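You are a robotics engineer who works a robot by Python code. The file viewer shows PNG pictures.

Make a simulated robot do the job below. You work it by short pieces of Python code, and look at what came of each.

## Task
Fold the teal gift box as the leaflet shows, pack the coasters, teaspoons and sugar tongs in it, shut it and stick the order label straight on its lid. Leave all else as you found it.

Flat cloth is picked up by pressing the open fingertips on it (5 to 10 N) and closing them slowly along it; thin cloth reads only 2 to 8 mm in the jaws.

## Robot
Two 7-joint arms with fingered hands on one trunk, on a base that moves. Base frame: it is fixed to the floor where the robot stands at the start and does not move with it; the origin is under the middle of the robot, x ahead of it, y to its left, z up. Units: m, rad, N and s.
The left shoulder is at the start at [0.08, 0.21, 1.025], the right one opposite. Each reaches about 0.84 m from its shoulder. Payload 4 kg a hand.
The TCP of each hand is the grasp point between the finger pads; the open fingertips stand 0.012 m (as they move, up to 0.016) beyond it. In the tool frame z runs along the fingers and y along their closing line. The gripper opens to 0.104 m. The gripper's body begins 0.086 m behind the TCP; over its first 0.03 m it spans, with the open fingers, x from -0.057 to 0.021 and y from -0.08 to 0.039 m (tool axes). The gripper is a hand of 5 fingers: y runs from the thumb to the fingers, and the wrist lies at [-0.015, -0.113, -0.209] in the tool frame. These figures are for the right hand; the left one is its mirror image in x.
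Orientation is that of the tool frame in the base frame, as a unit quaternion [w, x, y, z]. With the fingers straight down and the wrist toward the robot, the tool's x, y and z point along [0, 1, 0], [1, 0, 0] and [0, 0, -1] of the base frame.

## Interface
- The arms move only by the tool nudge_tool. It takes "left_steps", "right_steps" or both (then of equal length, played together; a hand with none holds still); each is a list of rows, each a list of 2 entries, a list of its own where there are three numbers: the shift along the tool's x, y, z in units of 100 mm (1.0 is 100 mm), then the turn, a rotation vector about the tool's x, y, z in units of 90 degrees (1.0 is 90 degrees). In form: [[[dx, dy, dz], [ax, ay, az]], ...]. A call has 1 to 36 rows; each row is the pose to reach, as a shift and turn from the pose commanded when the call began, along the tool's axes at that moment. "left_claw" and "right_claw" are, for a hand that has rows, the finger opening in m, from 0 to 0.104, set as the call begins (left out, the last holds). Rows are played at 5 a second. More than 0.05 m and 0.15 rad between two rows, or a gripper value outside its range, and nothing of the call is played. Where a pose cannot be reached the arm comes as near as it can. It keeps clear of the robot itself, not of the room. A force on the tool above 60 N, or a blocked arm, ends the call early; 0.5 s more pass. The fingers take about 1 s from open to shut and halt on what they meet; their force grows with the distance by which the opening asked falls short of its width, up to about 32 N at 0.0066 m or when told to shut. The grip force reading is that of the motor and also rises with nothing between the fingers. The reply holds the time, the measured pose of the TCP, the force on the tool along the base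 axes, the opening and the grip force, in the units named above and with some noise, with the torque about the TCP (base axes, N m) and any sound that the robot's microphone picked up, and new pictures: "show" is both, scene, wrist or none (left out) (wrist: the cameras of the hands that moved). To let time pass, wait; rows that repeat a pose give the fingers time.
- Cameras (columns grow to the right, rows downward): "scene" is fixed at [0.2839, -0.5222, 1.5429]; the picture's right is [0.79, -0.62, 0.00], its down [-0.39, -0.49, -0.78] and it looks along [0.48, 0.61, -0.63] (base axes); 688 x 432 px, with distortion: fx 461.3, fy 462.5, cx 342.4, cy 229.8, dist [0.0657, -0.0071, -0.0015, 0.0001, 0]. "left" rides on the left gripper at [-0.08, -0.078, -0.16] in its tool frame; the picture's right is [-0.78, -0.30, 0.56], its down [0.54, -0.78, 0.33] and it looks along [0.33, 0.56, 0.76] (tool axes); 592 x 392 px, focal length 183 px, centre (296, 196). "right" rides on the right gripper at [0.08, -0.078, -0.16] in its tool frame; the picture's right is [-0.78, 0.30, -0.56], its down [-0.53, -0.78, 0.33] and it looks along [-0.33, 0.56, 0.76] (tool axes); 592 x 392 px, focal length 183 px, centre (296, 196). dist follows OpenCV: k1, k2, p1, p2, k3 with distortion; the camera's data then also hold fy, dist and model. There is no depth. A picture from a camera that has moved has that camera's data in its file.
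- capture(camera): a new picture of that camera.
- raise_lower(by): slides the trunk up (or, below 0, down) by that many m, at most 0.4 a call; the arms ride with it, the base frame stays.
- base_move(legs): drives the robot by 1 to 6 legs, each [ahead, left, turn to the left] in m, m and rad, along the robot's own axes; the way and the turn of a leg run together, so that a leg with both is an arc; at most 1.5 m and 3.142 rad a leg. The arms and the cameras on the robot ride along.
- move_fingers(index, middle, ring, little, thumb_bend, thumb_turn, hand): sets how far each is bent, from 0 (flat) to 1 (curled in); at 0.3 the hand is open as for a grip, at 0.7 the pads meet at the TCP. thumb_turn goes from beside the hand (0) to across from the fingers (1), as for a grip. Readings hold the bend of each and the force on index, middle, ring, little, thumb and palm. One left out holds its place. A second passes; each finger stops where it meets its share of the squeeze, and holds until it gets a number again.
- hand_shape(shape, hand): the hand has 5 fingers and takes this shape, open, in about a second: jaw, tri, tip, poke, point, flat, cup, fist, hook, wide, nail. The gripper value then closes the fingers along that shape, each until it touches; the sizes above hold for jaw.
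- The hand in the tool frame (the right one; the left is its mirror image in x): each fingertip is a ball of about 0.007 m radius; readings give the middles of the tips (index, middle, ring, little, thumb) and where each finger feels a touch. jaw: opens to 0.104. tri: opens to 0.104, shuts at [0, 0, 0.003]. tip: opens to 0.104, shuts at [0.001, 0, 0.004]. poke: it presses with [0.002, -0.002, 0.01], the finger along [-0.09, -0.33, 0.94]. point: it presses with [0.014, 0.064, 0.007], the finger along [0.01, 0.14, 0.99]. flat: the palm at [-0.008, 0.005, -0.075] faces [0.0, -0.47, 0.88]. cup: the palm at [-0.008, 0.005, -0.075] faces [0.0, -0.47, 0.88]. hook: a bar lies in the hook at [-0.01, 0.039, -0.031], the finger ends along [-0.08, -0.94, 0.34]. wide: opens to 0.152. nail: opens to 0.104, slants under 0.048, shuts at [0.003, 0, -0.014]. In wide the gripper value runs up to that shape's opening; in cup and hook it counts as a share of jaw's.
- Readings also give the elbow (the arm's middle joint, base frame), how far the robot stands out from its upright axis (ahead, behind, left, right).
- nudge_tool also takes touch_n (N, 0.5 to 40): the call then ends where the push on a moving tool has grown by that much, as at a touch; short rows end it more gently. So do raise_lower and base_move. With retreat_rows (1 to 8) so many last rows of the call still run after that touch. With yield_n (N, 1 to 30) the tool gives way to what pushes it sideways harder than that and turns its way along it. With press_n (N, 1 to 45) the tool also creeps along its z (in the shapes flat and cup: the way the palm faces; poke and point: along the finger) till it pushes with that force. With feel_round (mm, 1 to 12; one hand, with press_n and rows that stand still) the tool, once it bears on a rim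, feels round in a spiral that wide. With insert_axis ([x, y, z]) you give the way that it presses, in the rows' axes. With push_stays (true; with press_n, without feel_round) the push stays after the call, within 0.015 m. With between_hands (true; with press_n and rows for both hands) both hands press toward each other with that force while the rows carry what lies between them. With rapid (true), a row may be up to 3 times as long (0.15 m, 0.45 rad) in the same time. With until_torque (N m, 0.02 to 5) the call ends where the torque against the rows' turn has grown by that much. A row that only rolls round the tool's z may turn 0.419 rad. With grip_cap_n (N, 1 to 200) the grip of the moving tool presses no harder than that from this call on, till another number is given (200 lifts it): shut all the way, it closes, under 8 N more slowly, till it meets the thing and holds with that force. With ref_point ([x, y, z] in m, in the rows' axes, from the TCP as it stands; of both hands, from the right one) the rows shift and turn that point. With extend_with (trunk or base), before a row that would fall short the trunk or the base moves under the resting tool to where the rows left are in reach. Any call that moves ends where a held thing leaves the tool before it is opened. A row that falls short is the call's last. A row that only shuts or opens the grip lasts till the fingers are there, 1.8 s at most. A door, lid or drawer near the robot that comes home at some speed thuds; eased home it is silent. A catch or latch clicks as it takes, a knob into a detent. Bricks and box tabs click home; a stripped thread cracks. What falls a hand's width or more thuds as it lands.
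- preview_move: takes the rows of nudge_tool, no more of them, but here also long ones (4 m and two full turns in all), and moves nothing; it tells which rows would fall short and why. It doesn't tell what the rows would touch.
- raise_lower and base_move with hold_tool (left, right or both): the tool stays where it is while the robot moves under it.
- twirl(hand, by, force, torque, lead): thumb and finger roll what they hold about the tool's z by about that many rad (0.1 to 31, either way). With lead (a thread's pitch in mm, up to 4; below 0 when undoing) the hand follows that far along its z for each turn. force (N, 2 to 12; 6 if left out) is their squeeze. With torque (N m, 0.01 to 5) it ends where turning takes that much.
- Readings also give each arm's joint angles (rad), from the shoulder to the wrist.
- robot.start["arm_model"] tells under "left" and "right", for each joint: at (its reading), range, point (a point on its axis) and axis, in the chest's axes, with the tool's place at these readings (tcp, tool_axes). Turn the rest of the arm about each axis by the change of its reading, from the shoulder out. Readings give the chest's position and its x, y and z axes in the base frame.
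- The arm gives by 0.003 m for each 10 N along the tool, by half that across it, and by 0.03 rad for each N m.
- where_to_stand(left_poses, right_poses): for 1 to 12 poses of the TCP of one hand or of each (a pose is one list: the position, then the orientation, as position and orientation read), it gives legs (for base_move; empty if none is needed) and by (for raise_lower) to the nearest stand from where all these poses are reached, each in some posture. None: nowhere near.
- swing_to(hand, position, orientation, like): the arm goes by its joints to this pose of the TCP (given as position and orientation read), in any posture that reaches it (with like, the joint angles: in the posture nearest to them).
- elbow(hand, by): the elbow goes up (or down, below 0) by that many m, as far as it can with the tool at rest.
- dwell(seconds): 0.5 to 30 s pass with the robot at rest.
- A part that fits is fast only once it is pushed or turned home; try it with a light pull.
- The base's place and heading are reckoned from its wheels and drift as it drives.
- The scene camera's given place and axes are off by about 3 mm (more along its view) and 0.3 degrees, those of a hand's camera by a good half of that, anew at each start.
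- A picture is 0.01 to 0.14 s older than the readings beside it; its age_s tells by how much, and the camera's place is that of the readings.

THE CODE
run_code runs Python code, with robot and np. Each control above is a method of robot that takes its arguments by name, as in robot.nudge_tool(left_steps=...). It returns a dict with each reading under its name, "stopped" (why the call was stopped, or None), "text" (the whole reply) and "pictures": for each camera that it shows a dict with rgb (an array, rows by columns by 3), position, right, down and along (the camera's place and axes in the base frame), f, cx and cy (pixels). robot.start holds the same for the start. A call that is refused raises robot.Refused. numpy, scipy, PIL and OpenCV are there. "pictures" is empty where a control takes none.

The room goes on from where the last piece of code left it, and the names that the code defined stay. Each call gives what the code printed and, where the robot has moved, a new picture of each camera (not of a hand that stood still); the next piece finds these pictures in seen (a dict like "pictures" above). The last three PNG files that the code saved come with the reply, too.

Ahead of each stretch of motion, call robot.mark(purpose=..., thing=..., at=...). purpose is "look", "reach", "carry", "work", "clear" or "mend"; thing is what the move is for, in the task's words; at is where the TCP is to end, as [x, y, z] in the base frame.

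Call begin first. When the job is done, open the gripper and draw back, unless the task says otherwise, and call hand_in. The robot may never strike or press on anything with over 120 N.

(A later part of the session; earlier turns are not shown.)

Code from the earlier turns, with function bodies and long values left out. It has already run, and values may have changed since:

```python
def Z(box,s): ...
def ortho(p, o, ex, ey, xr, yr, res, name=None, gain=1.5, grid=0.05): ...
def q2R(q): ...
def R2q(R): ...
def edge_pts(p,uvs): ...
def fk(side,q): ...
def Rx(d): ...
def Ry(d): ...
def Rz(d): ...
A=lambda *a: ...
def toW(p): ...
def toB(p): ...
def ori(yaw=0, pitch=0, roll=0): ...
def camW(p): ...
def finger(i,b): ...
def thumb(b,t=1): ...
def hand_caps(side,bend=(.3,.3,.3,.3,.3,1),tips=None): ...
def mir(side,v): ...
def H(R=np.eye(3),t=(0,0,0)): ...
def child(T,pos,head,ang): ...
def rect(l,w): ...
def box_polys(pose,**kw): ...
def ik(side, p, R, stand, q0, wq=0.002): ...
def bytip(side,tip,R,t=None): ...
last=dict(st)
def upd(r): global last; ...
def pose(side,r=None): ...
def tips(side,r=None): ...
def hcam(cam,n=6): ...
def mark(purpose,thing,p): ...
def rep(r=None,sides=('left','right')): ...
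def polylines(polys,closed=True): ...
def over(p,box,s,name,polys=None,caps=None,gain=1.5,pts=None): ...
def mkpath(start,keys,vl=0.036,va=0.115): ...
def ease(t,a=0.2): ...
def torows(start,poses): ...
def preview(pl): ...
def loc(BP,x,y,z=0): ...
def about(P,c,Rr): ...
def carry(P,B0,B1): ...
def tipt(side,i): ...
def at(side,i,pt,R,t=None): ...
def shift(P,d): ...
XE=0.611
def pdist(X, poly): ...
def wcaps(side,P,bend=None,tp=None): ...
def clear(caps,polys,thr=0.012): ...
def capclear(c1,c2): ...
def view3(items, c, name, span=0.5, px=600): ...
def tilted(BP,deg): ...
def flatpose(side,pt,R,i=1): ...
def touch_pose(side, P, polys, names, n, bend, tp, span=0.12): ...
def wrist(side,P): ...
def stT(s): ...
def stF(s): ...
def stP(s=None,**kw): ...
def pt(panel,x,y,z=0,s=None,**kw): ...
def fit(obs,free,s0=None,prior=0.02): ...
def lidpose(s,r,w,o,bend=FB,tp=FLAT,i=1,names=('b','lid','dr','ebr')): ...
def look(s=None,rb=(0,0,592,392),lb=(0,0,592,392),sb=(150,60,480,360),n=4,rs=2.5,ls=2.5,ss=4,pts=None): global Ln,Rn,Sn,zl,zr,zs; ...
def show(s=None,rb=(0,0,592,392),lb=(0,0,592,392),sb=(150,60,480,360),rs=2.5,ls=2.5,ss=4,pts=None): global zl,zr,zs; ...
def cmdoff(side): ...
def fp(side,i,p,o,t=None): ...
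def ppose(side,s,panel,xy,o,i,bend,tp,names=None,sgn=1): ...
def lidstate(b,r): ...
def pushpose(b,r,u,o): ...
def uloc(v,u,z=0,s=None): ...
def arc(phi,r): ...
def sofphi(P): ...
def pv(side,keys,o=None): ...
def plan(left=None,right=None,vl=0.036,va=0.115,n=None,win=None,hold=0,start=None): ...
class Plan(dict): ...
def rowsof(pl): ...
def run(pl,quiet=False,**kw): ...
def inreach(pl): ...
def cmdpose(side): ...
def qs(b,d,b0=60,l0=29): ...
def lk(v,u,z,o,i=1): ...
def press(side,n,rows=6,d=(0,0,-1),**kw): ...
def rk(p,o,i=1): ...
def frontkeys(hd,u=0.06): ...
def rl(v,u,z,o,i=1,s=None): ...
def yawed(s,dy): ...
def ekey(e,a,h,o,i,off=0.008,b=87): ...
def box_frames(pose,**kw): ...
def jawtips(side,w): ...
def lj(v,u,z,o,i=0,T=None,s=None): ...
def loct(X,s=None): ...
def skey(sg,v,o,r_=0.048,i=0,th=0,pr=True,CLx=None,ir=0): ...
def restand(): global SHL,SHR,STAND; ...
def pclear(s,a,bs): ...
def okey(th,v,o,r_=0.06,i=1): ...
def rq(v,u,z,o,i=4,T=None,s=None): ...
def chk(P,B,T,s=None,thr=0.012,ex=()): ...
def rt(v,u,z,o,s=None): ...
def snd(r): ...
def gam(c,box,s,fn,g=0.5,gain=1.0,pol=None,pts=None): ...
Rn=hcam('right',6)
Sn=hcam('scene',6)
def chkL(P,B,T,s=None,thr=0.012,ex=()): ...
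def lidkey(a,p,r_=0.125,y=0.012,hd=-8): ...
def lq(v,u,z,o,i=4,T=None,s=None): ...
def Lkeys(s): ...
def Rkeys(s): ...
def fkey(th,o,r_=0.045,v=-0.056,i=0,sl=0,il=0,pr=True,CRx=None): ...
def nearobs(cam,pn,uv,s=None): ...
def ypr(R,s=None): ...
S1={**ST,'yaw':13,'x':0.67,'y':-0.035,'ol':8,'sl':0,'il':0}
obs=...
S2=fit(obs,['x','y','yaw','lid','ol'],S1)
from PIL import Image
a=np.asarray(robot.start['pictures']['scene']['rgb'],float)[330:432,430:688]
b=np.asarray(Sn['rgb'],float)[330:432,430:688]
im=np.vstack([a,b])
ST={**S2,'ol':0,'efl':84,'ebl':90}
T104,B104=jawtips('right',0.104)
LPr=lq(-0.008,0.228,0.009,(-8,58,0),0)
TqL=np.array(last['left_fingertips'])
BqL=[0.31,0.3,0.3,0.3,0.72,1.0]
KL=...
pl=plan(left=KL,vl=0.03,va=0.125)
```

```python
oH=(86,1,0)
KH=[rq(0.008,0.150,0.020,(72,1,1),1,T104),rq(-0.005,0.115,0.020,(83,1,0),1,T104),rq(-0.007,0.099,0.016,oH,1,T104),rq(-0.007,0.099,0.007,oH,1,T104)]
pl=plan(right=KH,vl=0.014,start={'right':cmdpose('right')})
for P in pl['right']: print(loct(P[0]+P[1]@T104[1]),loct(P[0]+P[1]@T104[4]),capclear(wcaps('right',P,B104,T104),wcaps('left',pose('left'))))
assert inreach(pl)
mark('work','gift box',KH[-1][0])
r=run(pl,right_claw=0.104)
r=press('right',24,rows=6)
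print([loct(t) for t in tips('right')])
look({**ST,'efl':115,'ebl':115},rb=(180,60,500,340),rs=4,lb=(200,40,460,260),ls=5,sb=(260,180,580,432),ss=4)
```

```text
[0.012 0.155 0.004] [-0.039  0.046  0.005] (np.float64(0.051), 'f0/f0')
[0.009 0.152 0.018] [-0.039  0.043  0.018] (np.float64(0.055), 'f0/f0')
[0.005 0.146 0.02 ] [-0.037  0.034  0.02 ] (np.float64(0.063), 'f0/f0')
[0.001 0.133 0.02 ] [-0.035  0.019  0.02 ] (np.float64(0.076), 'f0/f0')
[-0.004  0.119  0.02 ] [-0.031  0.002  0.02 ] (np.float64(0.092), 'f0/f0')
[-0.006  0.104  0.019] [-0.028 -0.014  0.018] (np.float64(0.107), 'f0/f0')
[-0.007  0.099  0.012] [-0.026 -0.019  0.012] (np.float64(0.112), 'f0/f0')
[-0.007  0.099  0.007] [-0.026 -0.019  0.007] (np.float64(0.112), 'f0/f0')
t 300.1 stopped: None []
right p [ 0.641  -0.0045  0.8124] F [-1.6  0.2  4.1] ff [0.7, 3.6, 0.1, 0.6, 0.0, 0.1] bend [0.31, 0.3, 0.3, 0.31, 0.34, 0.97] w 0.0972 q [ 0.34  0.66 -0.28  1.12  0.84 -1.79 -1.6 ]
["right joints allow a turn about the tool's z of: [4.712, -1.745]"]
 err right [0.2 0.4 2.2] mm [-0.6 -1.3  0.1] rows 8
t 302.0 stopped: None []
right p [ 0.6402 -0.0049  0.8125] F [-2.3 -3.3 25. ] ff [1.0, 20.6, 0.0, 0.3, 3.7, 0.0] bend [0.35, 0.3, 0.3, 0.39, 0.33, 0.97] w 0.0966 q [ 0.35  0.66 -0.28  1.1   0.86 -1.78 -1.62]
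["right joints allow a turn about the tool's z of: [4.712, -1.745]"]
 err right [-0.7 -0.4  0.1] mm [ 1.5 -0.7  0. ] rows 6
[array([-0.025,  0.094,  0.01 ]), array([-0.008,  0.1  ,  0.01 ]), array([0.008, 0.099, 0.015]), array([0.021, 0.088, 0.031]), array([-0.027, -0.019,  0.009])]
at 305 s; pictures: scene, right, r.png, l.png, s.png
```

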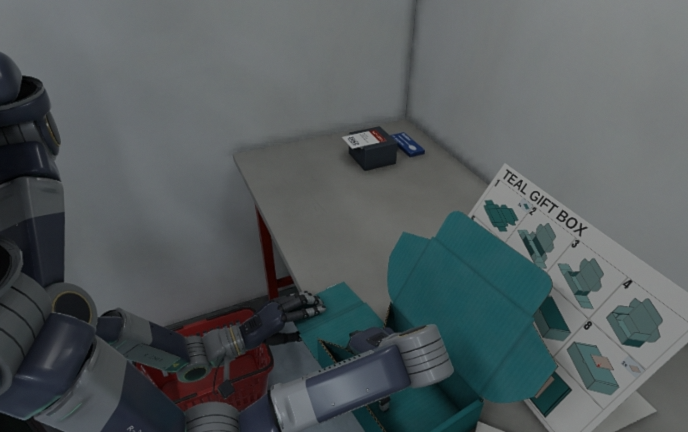

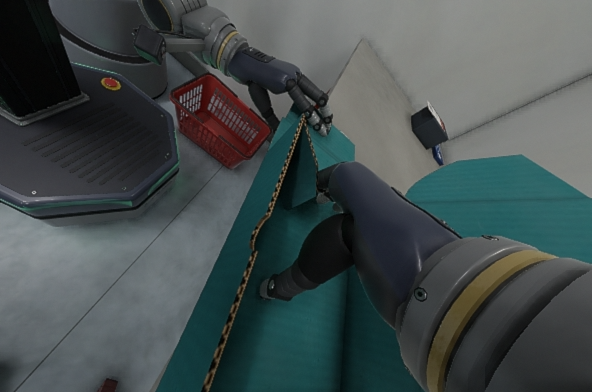

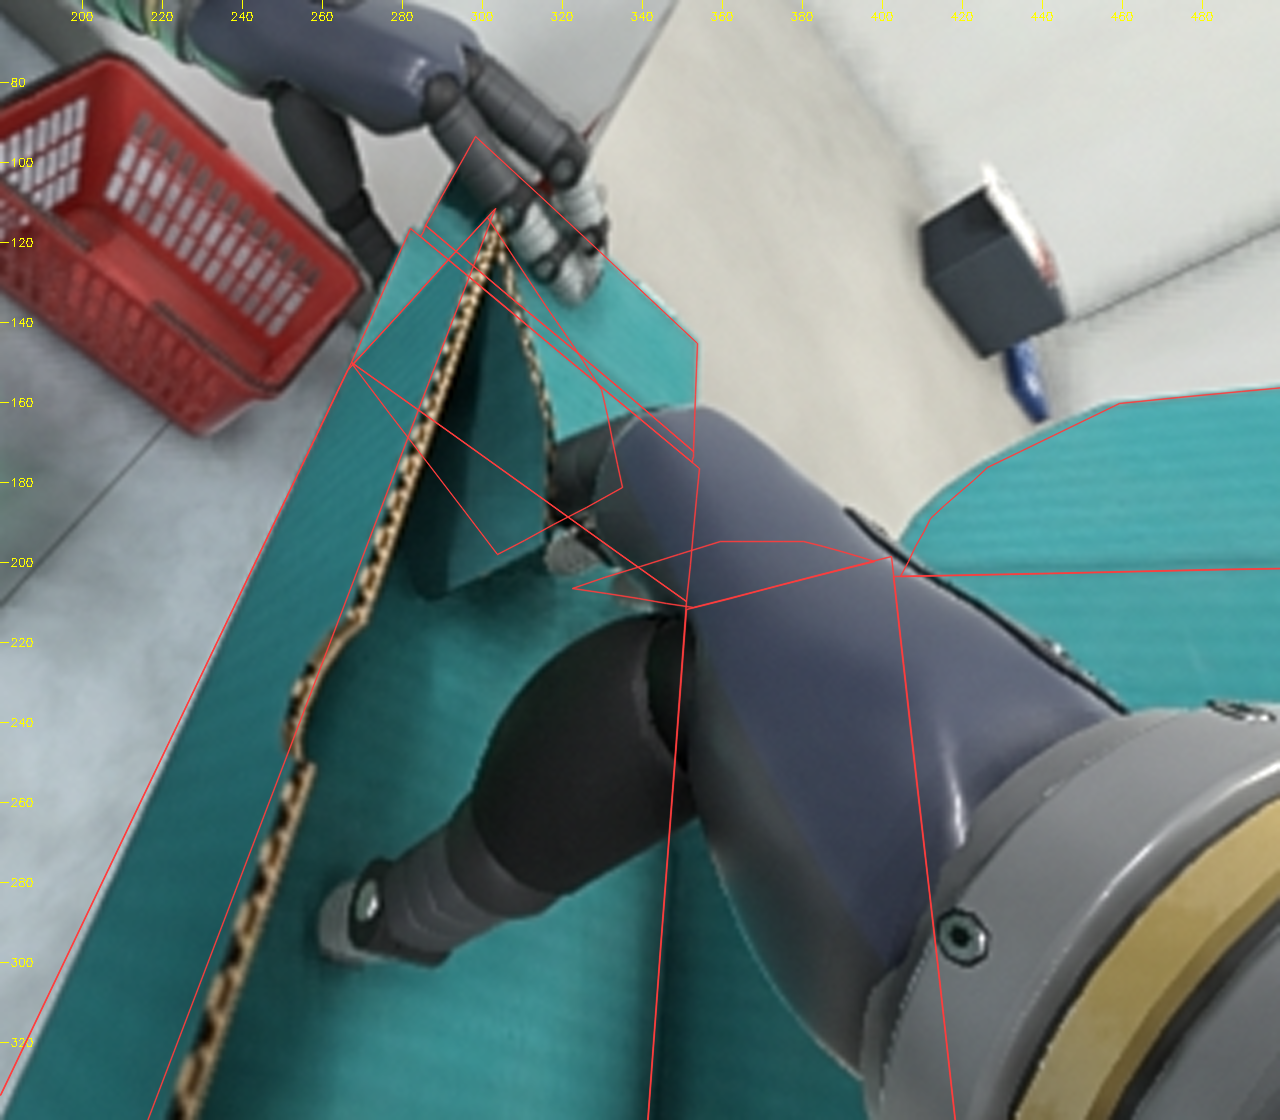

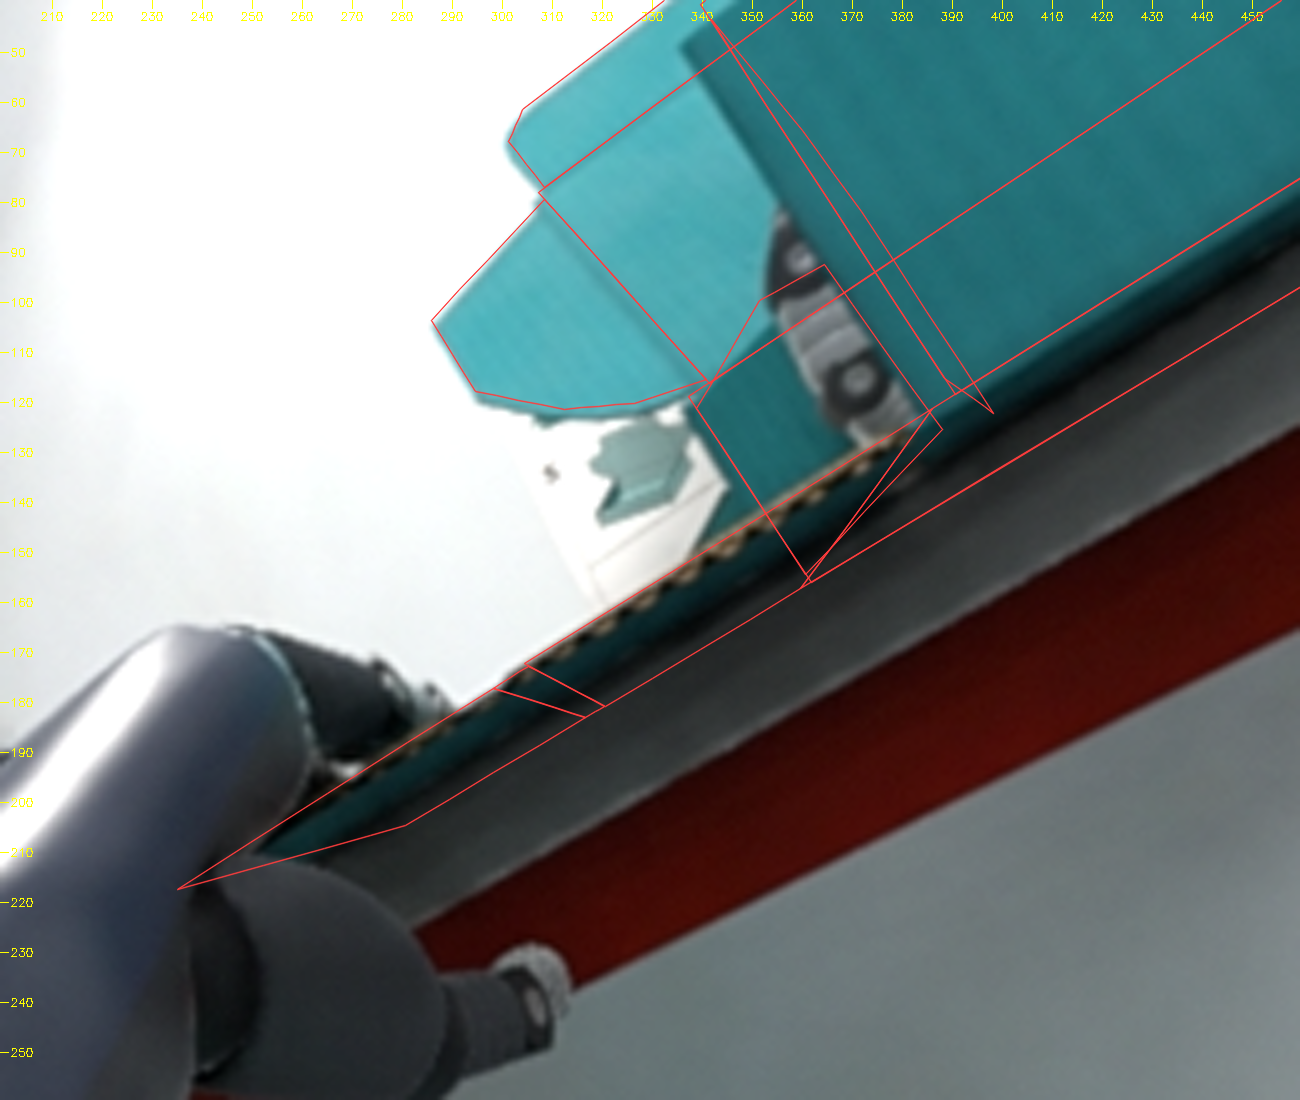

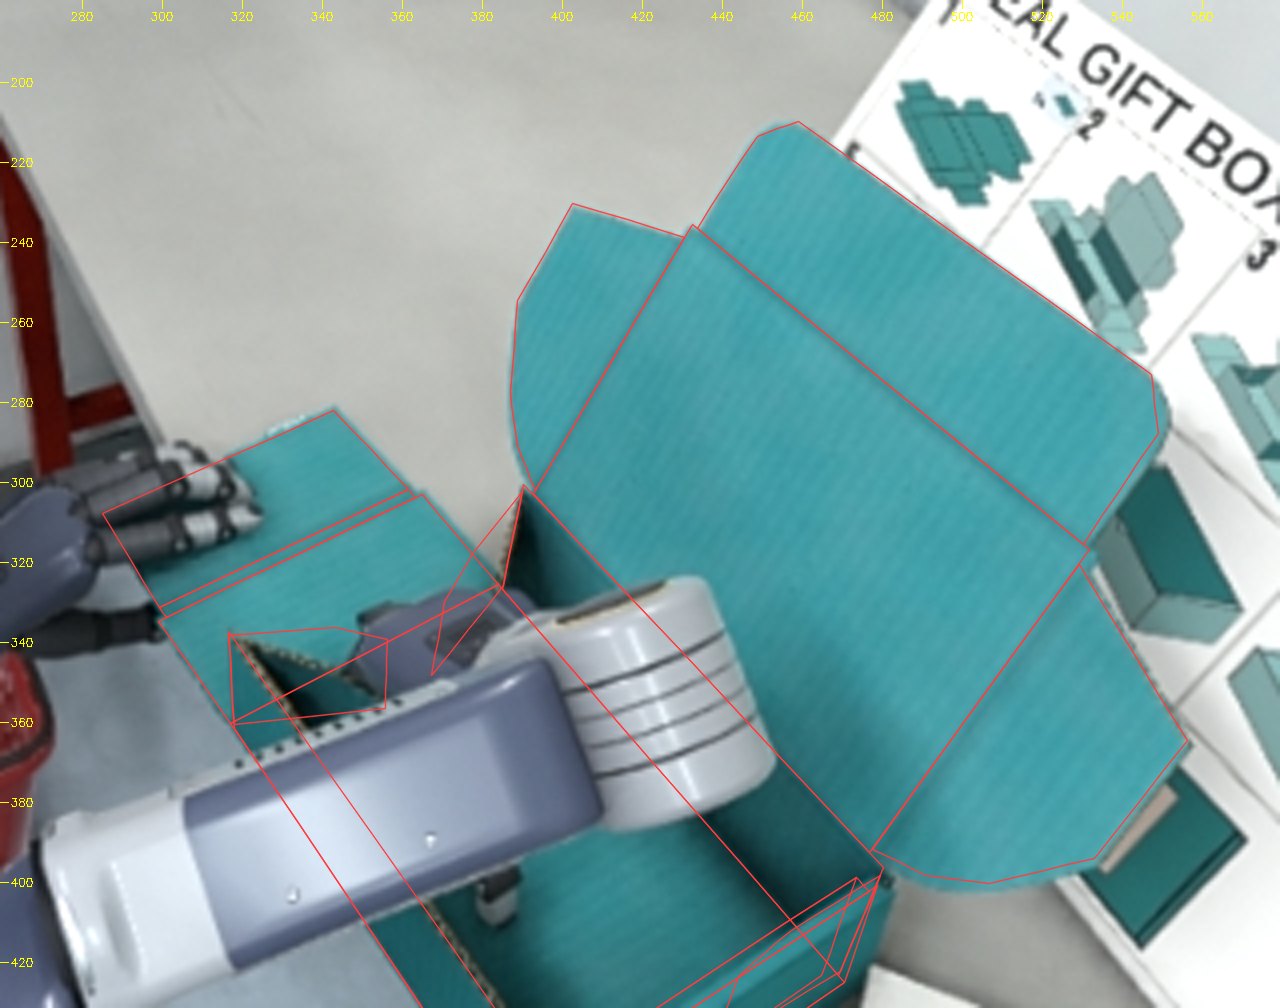

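```python
ST={**ST,'efl':136,'ebl':136}
CRS=wcaps('right',pose('right'))
KF=[fkey(0,(-14,60,0),0.04,-0.053),fkey(15,(-28,61,0),.04,-.049,il=5),fkey(30,(-44,62,0),.04,-.045,il=7),fkey(45,(-60,60,0),.041,-.04,il=7),fkey(60,(-72,55,0),.042,-.035,il=7),fkey(75,(-80,52,0),.042,-.030,il=7),fkey(88,(-86,50,0),.042,-.026,il=7)]
z0=loct(KF[0][0]+KF[0][1]@TqL[0])[2]
KL=[lq(-0.015,0.24,0.02,(-9,58,-2),0),lq(-0.043,0.286,0.018,(-11,59,-1),0),lq(-0.052,0.295,-0.005,(-12,60,0),0),lq(-0.053,0.288,z0-0.007,(-13,60,0),0),lq(-0.053,0.25,z0-0.006,(-14,60,0),0)]
pl=plan(left=KL+KF,vl=0.022,va=0.11,start={'left':cmdpose('left')})
for P in pl['left'][:12]: print(loct(P[0]+P[1]@TqL[0]),chkL(P,BqL,TqL,ST,0.008))
print(len(pl['left']),inreach(pl))
```

```text
0 0 f1/il [0.063 0.073] [-0.053  0.24  -0.014] [-0.085  0.252 -0.072] [0.32 0.24 0.74] {'f1/il': 0, 'f0/il': 3, 'f2/il': 3} (np.float64(0.135), 'f0/f1')
15 5 f0/il [0.047 0.061] [-0.049  0.238  0.027] [-0.077  0.256 -0.031] [0.34 0.3  0.78] {'f0/il': 0, 'f1/il': 3} (np.float64(0.131), 'f0/f1')
30 7 f0/il [0.04  0.045] [-0.045  0.226  0.058] [-0.066  0.251 -0.001] [0.39 0.35 0.81] {'f0/il': 0, 'f1/il': 7} (np.float64(0.125), 'f0/f1')
45 7 f0/il [0.041 0.04 ] [-0.04   0.208  0.084] [-0.054  0.239  0.026] [0.45 0.38 0.84] {'f0/il': 0, 'f1/il': 6} (np.float64(0.114), 'f0/f1')
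60 7 f0/il [0.042 0.035] [-0.035  0.184  0.104] [-0.044  0.222  0.05 ] [0.51 0.39 0.89] {'f0/il': 0, 'f1/il': 4} (np.float64(0.097), 'f0/palm')
75 7 f0/il [0.042 0.03 ] [-0.03   0.155  0.117] [-0.034  0.197  0.064] [0.55 0.37 0.91] {'f0/il': 0, 'f1/il': 2, 'f2/il': 6} (np.float64(0.072), 'f0/palm')
88 7 f1/il [0.043 0.008] [-0.026  0.128  0.121] [-0.026  0.172  0.07 ] [0.59 0.35 0.93] {'f1/il': 0, 'f0/il': 0, 'f2/il': 4} (np.float64(0.047), 'f1/palm')
[-0.007  0.227  0.005] {'f1/il': -3, 'f0/il': -3, 'f1/table': -2, 'f0/table': -2, 'f2/il': -2, 'f2/table': -1, 'f0/tedge': 0, 'f2/tedge': 1, 'f1/tedge': 1, 'f3/table': 6, 'f3/tedge': 6, 'f3/il': 7}
[-0.009  0.23   0.011] {'f1/il': 3, 'f0/il': 3, 'f1/table': 4, 'f0/table': 4, 'f2/il': 4, 'f2/table': 5, 'f0/tedge': 6, 'f1/tedge': 7, 'f2/tedge': 7}
[-0.013  0.236  0.019] {}
[-0.02   0.248  0.02 ] {}
[-0.03   0.266  0.02 ] {}
[-0.042  0.284  0.018] {}
[-0.05   0.294  0.004] {}
[-0.053  0.29  -0.02 ] {}
[-0.053  0.271 -0.021] {}
[-0.053  0.247 -0.019] {'f1/il': 6}
[-0.052  0.239 -0.004] {'f1/il': -8, 'f0/il': -7, 'f2/il': -5}
[-0.05   0.239  0.016] {}
25 True
at 310 s; pictures: scene
```

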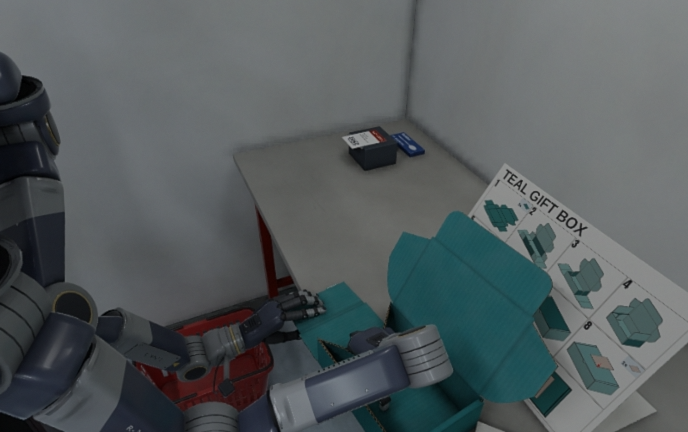

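```python
mark('work','gift box',KF[-1][0])
r=run(pl)
print([loct(t) for t in tips('left')]); rep(sides=['right']); print([loct(t) for t in tips('right')])
look({**ST,'ol':88,'il':7},rb=(200,20,520,300),rs=4,lb=(160,60,460,300),ls=4.5,sb=(260,180,580,432),ss=4)
```

```text
t 315.5 stopped: None []
left p [0.6247 0.1207 0.8771] F [-0.1  1.  -0.5] ff [0.0, 0.9, 0.0, 0.1, 0.0, 0.0] bend [0.31, 0.3, 0.3, 0.31, 0.72, 1.0] w 0.0503 q [ 0.63  0.55 -1.18  1.23  2.07 -0.91 -1.64]
["left joints allow a turn about the tool's z of: [2.094, -0.698]"]
 err left [ 2.2 -0.5 -2.5] mm [0.5 0.3 0.6] rows 25
[array([-0.023,  0.127,  0.118]), array([-0.005,  0.127,  0.12 ]), array([0.01 , 0.131, 0.123]), array([0.024, 0.148, 0.132]), array([-0.024,  0.171,  0.068])]
t 315.5 stopped: None []
right p [ 0.6423 -0.0056  0.8115] F [-1.7 -4.3 24.6] ff [0.6, 17.2, 0.1, 0.5, 6.5, 0.1] bend [0.29, 0.3, 0.3, 0.41, 0.38, 0.97] w 0.0928 q [ 0.35  0.66 -0.28  1.1   0.85 -1.78 -1.62]
["left joints allow a turn about the tool's z of: [2.094, -0.698]"]
[array([-0.023,  0.1  ,  0.011]), array([-0.006,  0.098,  0.01 ]), array([0.01 , 0.098, 0.014]), array([0.023, 0.085, 0.029]), array([-0.026, -0.018,  0.01 ])]
at 319 s; pictures: scene, left, r.png, l.png, s.png
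```

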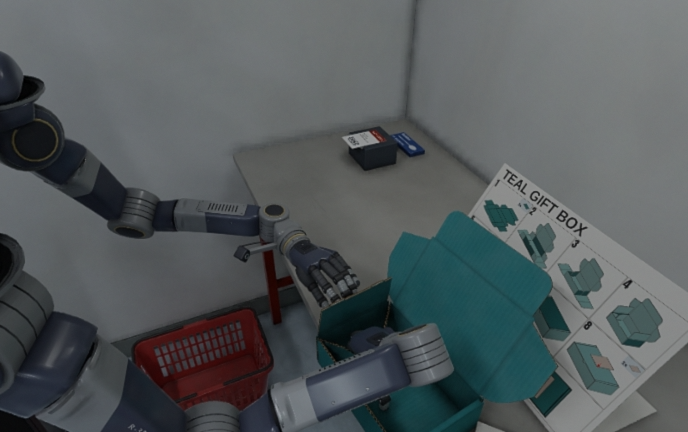

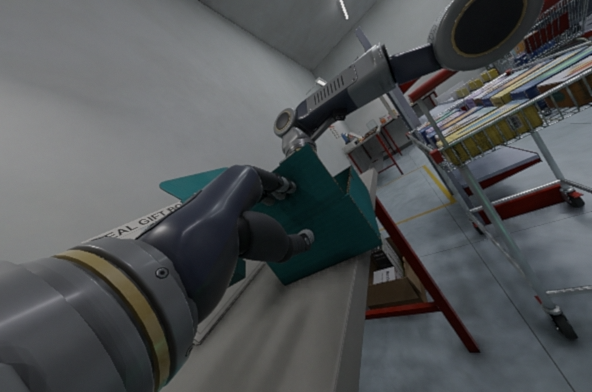

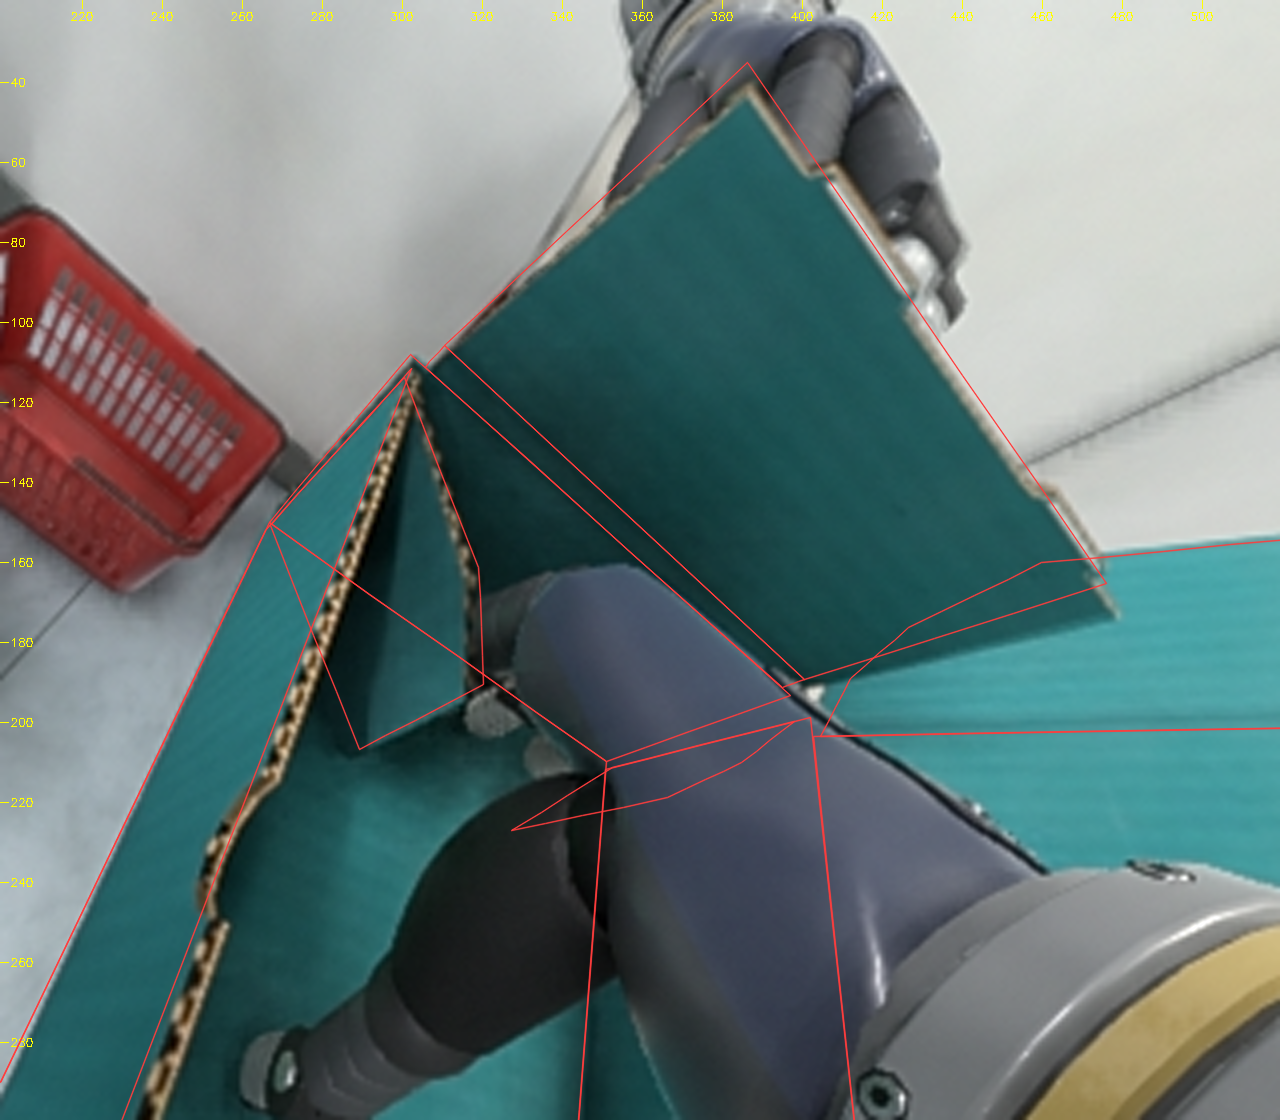

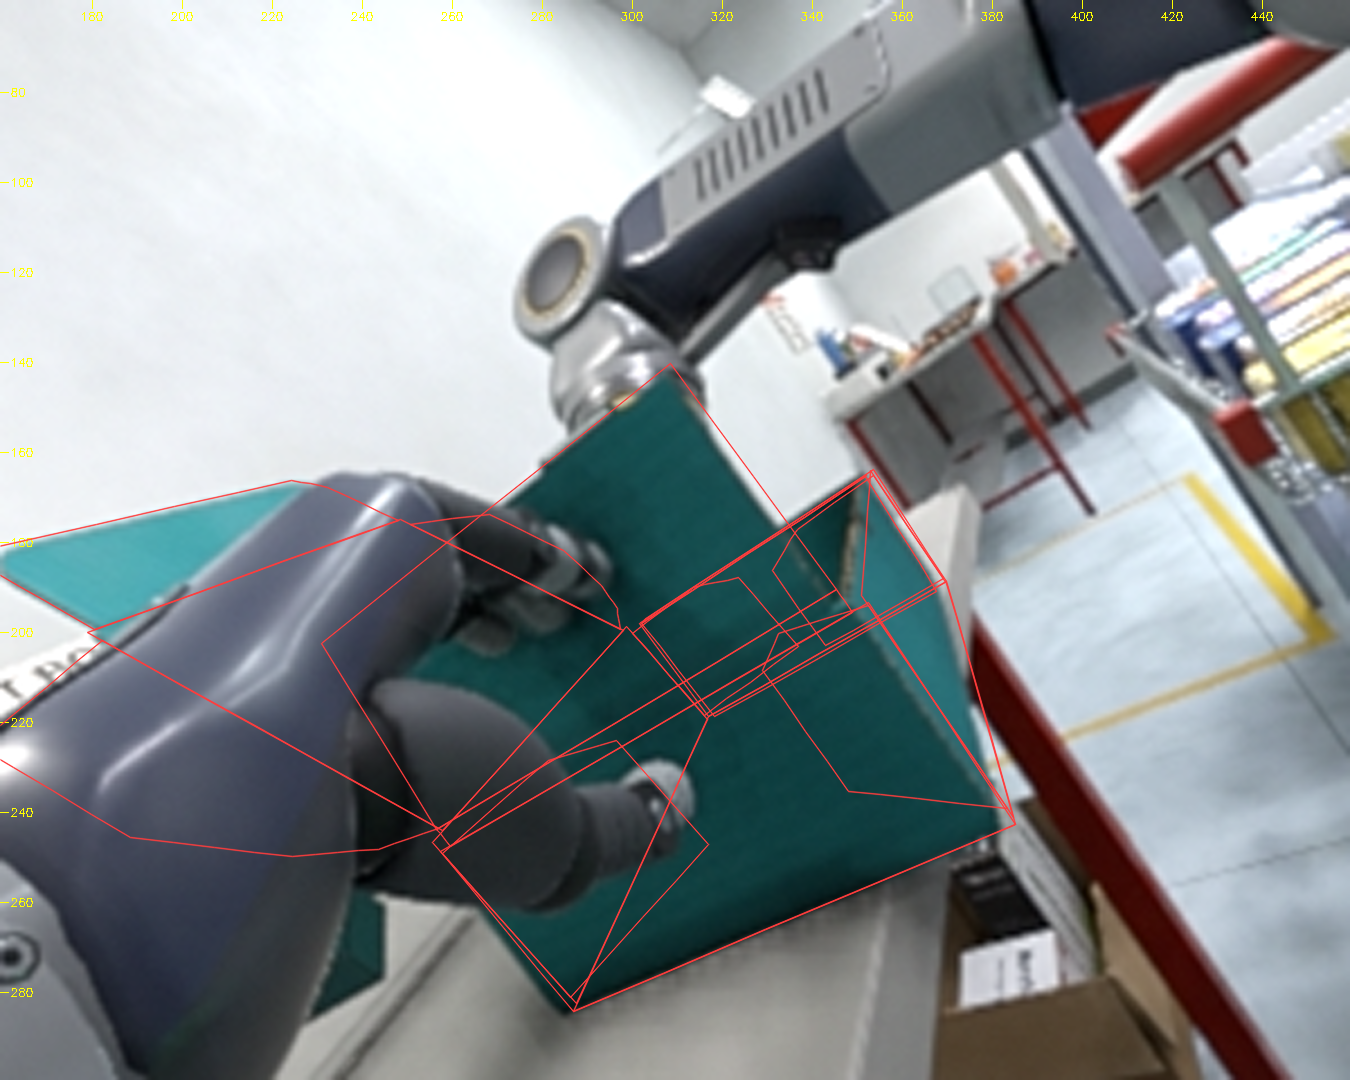

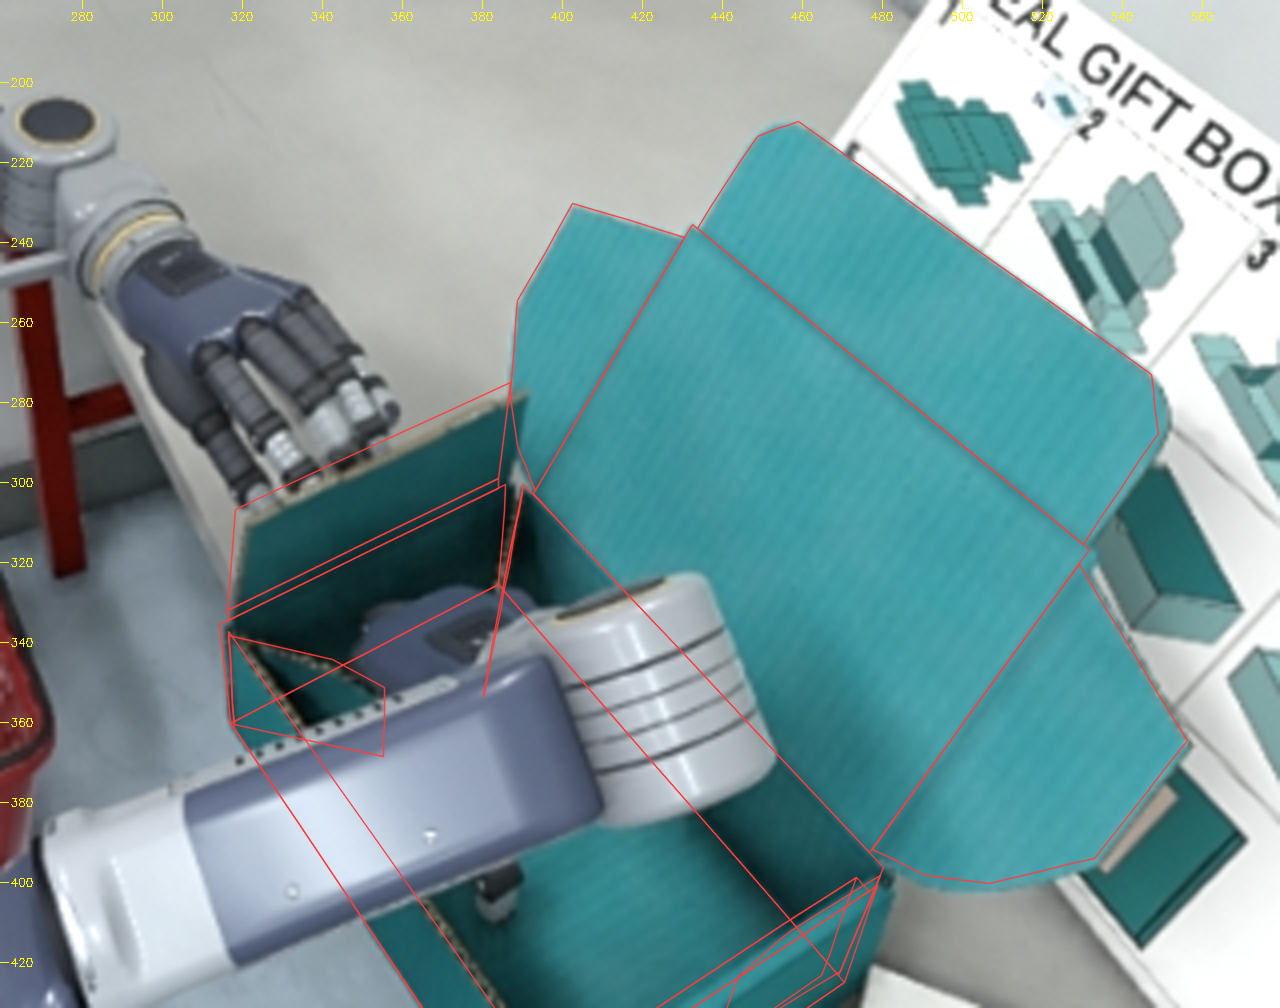

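```python
Tn=np.array(last['right_fingertips']); C=cmdpose('right'); thc=loct(C[0]+C[1]@Tn[4]); print(thc,ypr(C[1]),np.round(Tn,3).tolist())
KR=[rq(thc[0],thc[1]-0.007*np.radians(p),0.0058,(86,p,0),4,Tn) for p in (6,12,18,24,30,37)]
print([loct(KR[-1][0]+KR[-1][1]@t).tolist() for t in T104],chk(KR[-1],B104,T104,{**ST,'ol':90,'efl':90,'ebl':90},0.025,ex=('floor',)))
KB=[fkey(75,(-83,51,0),.042,-.026,il=5),fkey(58,(-80,55,0),.042,-.026,il=3)]
pl=plan(left=KB,right=KR,vl=0.03,va=0.085,win={'left':(0.55,1),'right':(0,0.85)},start={'right':C})
print(len(pl['left'])); assert inreach(pl)
mark('work','gift box',KR[-1][0])
r=run(pl,right_claw=0.104)
print([loct(t) for t in tips('right')]);print([loct(t) for t in tips('left')])
look({**ST,'ol':58,'il':3,'efl':88,'ebl':88},rb=(200,20,560,340),rs=3.6,lb=(160,60,460,300),ls=4.5,sb=(260,180,580,432),ss=4,n=3)
```

```text
[-0.027 -0.017 -0.001] [86.3  0.1 -3.5] [[0.006, 0.059, 0.002], [-0.011, 0.058, 0.003], [-0.027, 0.06, -0.0], [-0.042, 0.048, -0.015], [0.002, -0.058, 0.0]]
[[-0.025, 0.074, 0.074], [-0.008, 0.073, 0.073], [0.009, 0.071, 0.077], [0.023, 0.056, 0.09], [-0.025, -0.022, 0.003]] {'th/table': -4, 'flange/sr': 9, 'flange/ir': 9, 'flange/orr': 10, 'flange/efr': 15}
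75 5 f0/il [0.042 0.026] [-0.026  0.156  0.116] [-0.028  0.199  0.065] [0.57 0.38 0.92] {'f0/il': 0, 'f1/il': 1, 'f2/il': 4} (np.float64(0.072), 'f0/palm')
58 3 f0/il [0.042 0.026] [-0.026  0.19   0.1  ] [-0.029  0.229  0.046] [0.55 0.41 0.88] {'f0/il': 0, 'f1/il': 1, 'f2/il': 5} (np.float64(0.1), 'f0/f1')
12
t 325.4 stopped: None []
left p [0.6114 0.1789 0.8574] F [-0.8 -0.6  0.6] ff [0.3, 0.0, 0.1, 0.0, 0.1, 0.1] bend [0.3, 0.3, 0.3, 0.31, 0.72, 1.0] w 0.0517 q [ 0.9   0.37 -1.19  1.25  2.05 -1.07 -1.78]
right p [ 0.6454 -0.0235  0.845 ] F [ 0.8 -2.5  9.4] ff [0.0, 0.1, 0.0, 0.0, 8.9, 0.0] bend [0.31, 0.3, 0.3, 0.31, 0.38, 0.97] w 0.0909 q [ 0.42  0.83 -0.05  0.56  1.21 -1.96 -1.86]
["left joints allow a turn about the tool's z of: [1.92, -2.793]", "right joints allow a turn about the tool's z of: [3.142, -0.349]"]
 err left [0.6 0.6 2.1] mm [0.  0.2 0.1] rows 12
 err right [ 2.5 -2.7  3.9] mm [-1.1  2.3 -0.1] rows 12
[array([-0.021,  0.07 ,  0.077]), array([-0.004,  0.07 ,  0.075]), array([0.011, 0.068, 0.079]), array([0.027, 0.054, 0.092]), array([-0.026, -0.021,  0.012])]
[array([-0.024,  0.19 ,  0.103]), array([-0.008,  0.192,  0.103]), array([0.008, 0.198, 0.107]), array([0.02 , 0.217, 0.115]), array([-0.029,  0.23 ,  0.048])]
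at 328 s; pictures: scene, right, left, r.png, l.png, s.png
```

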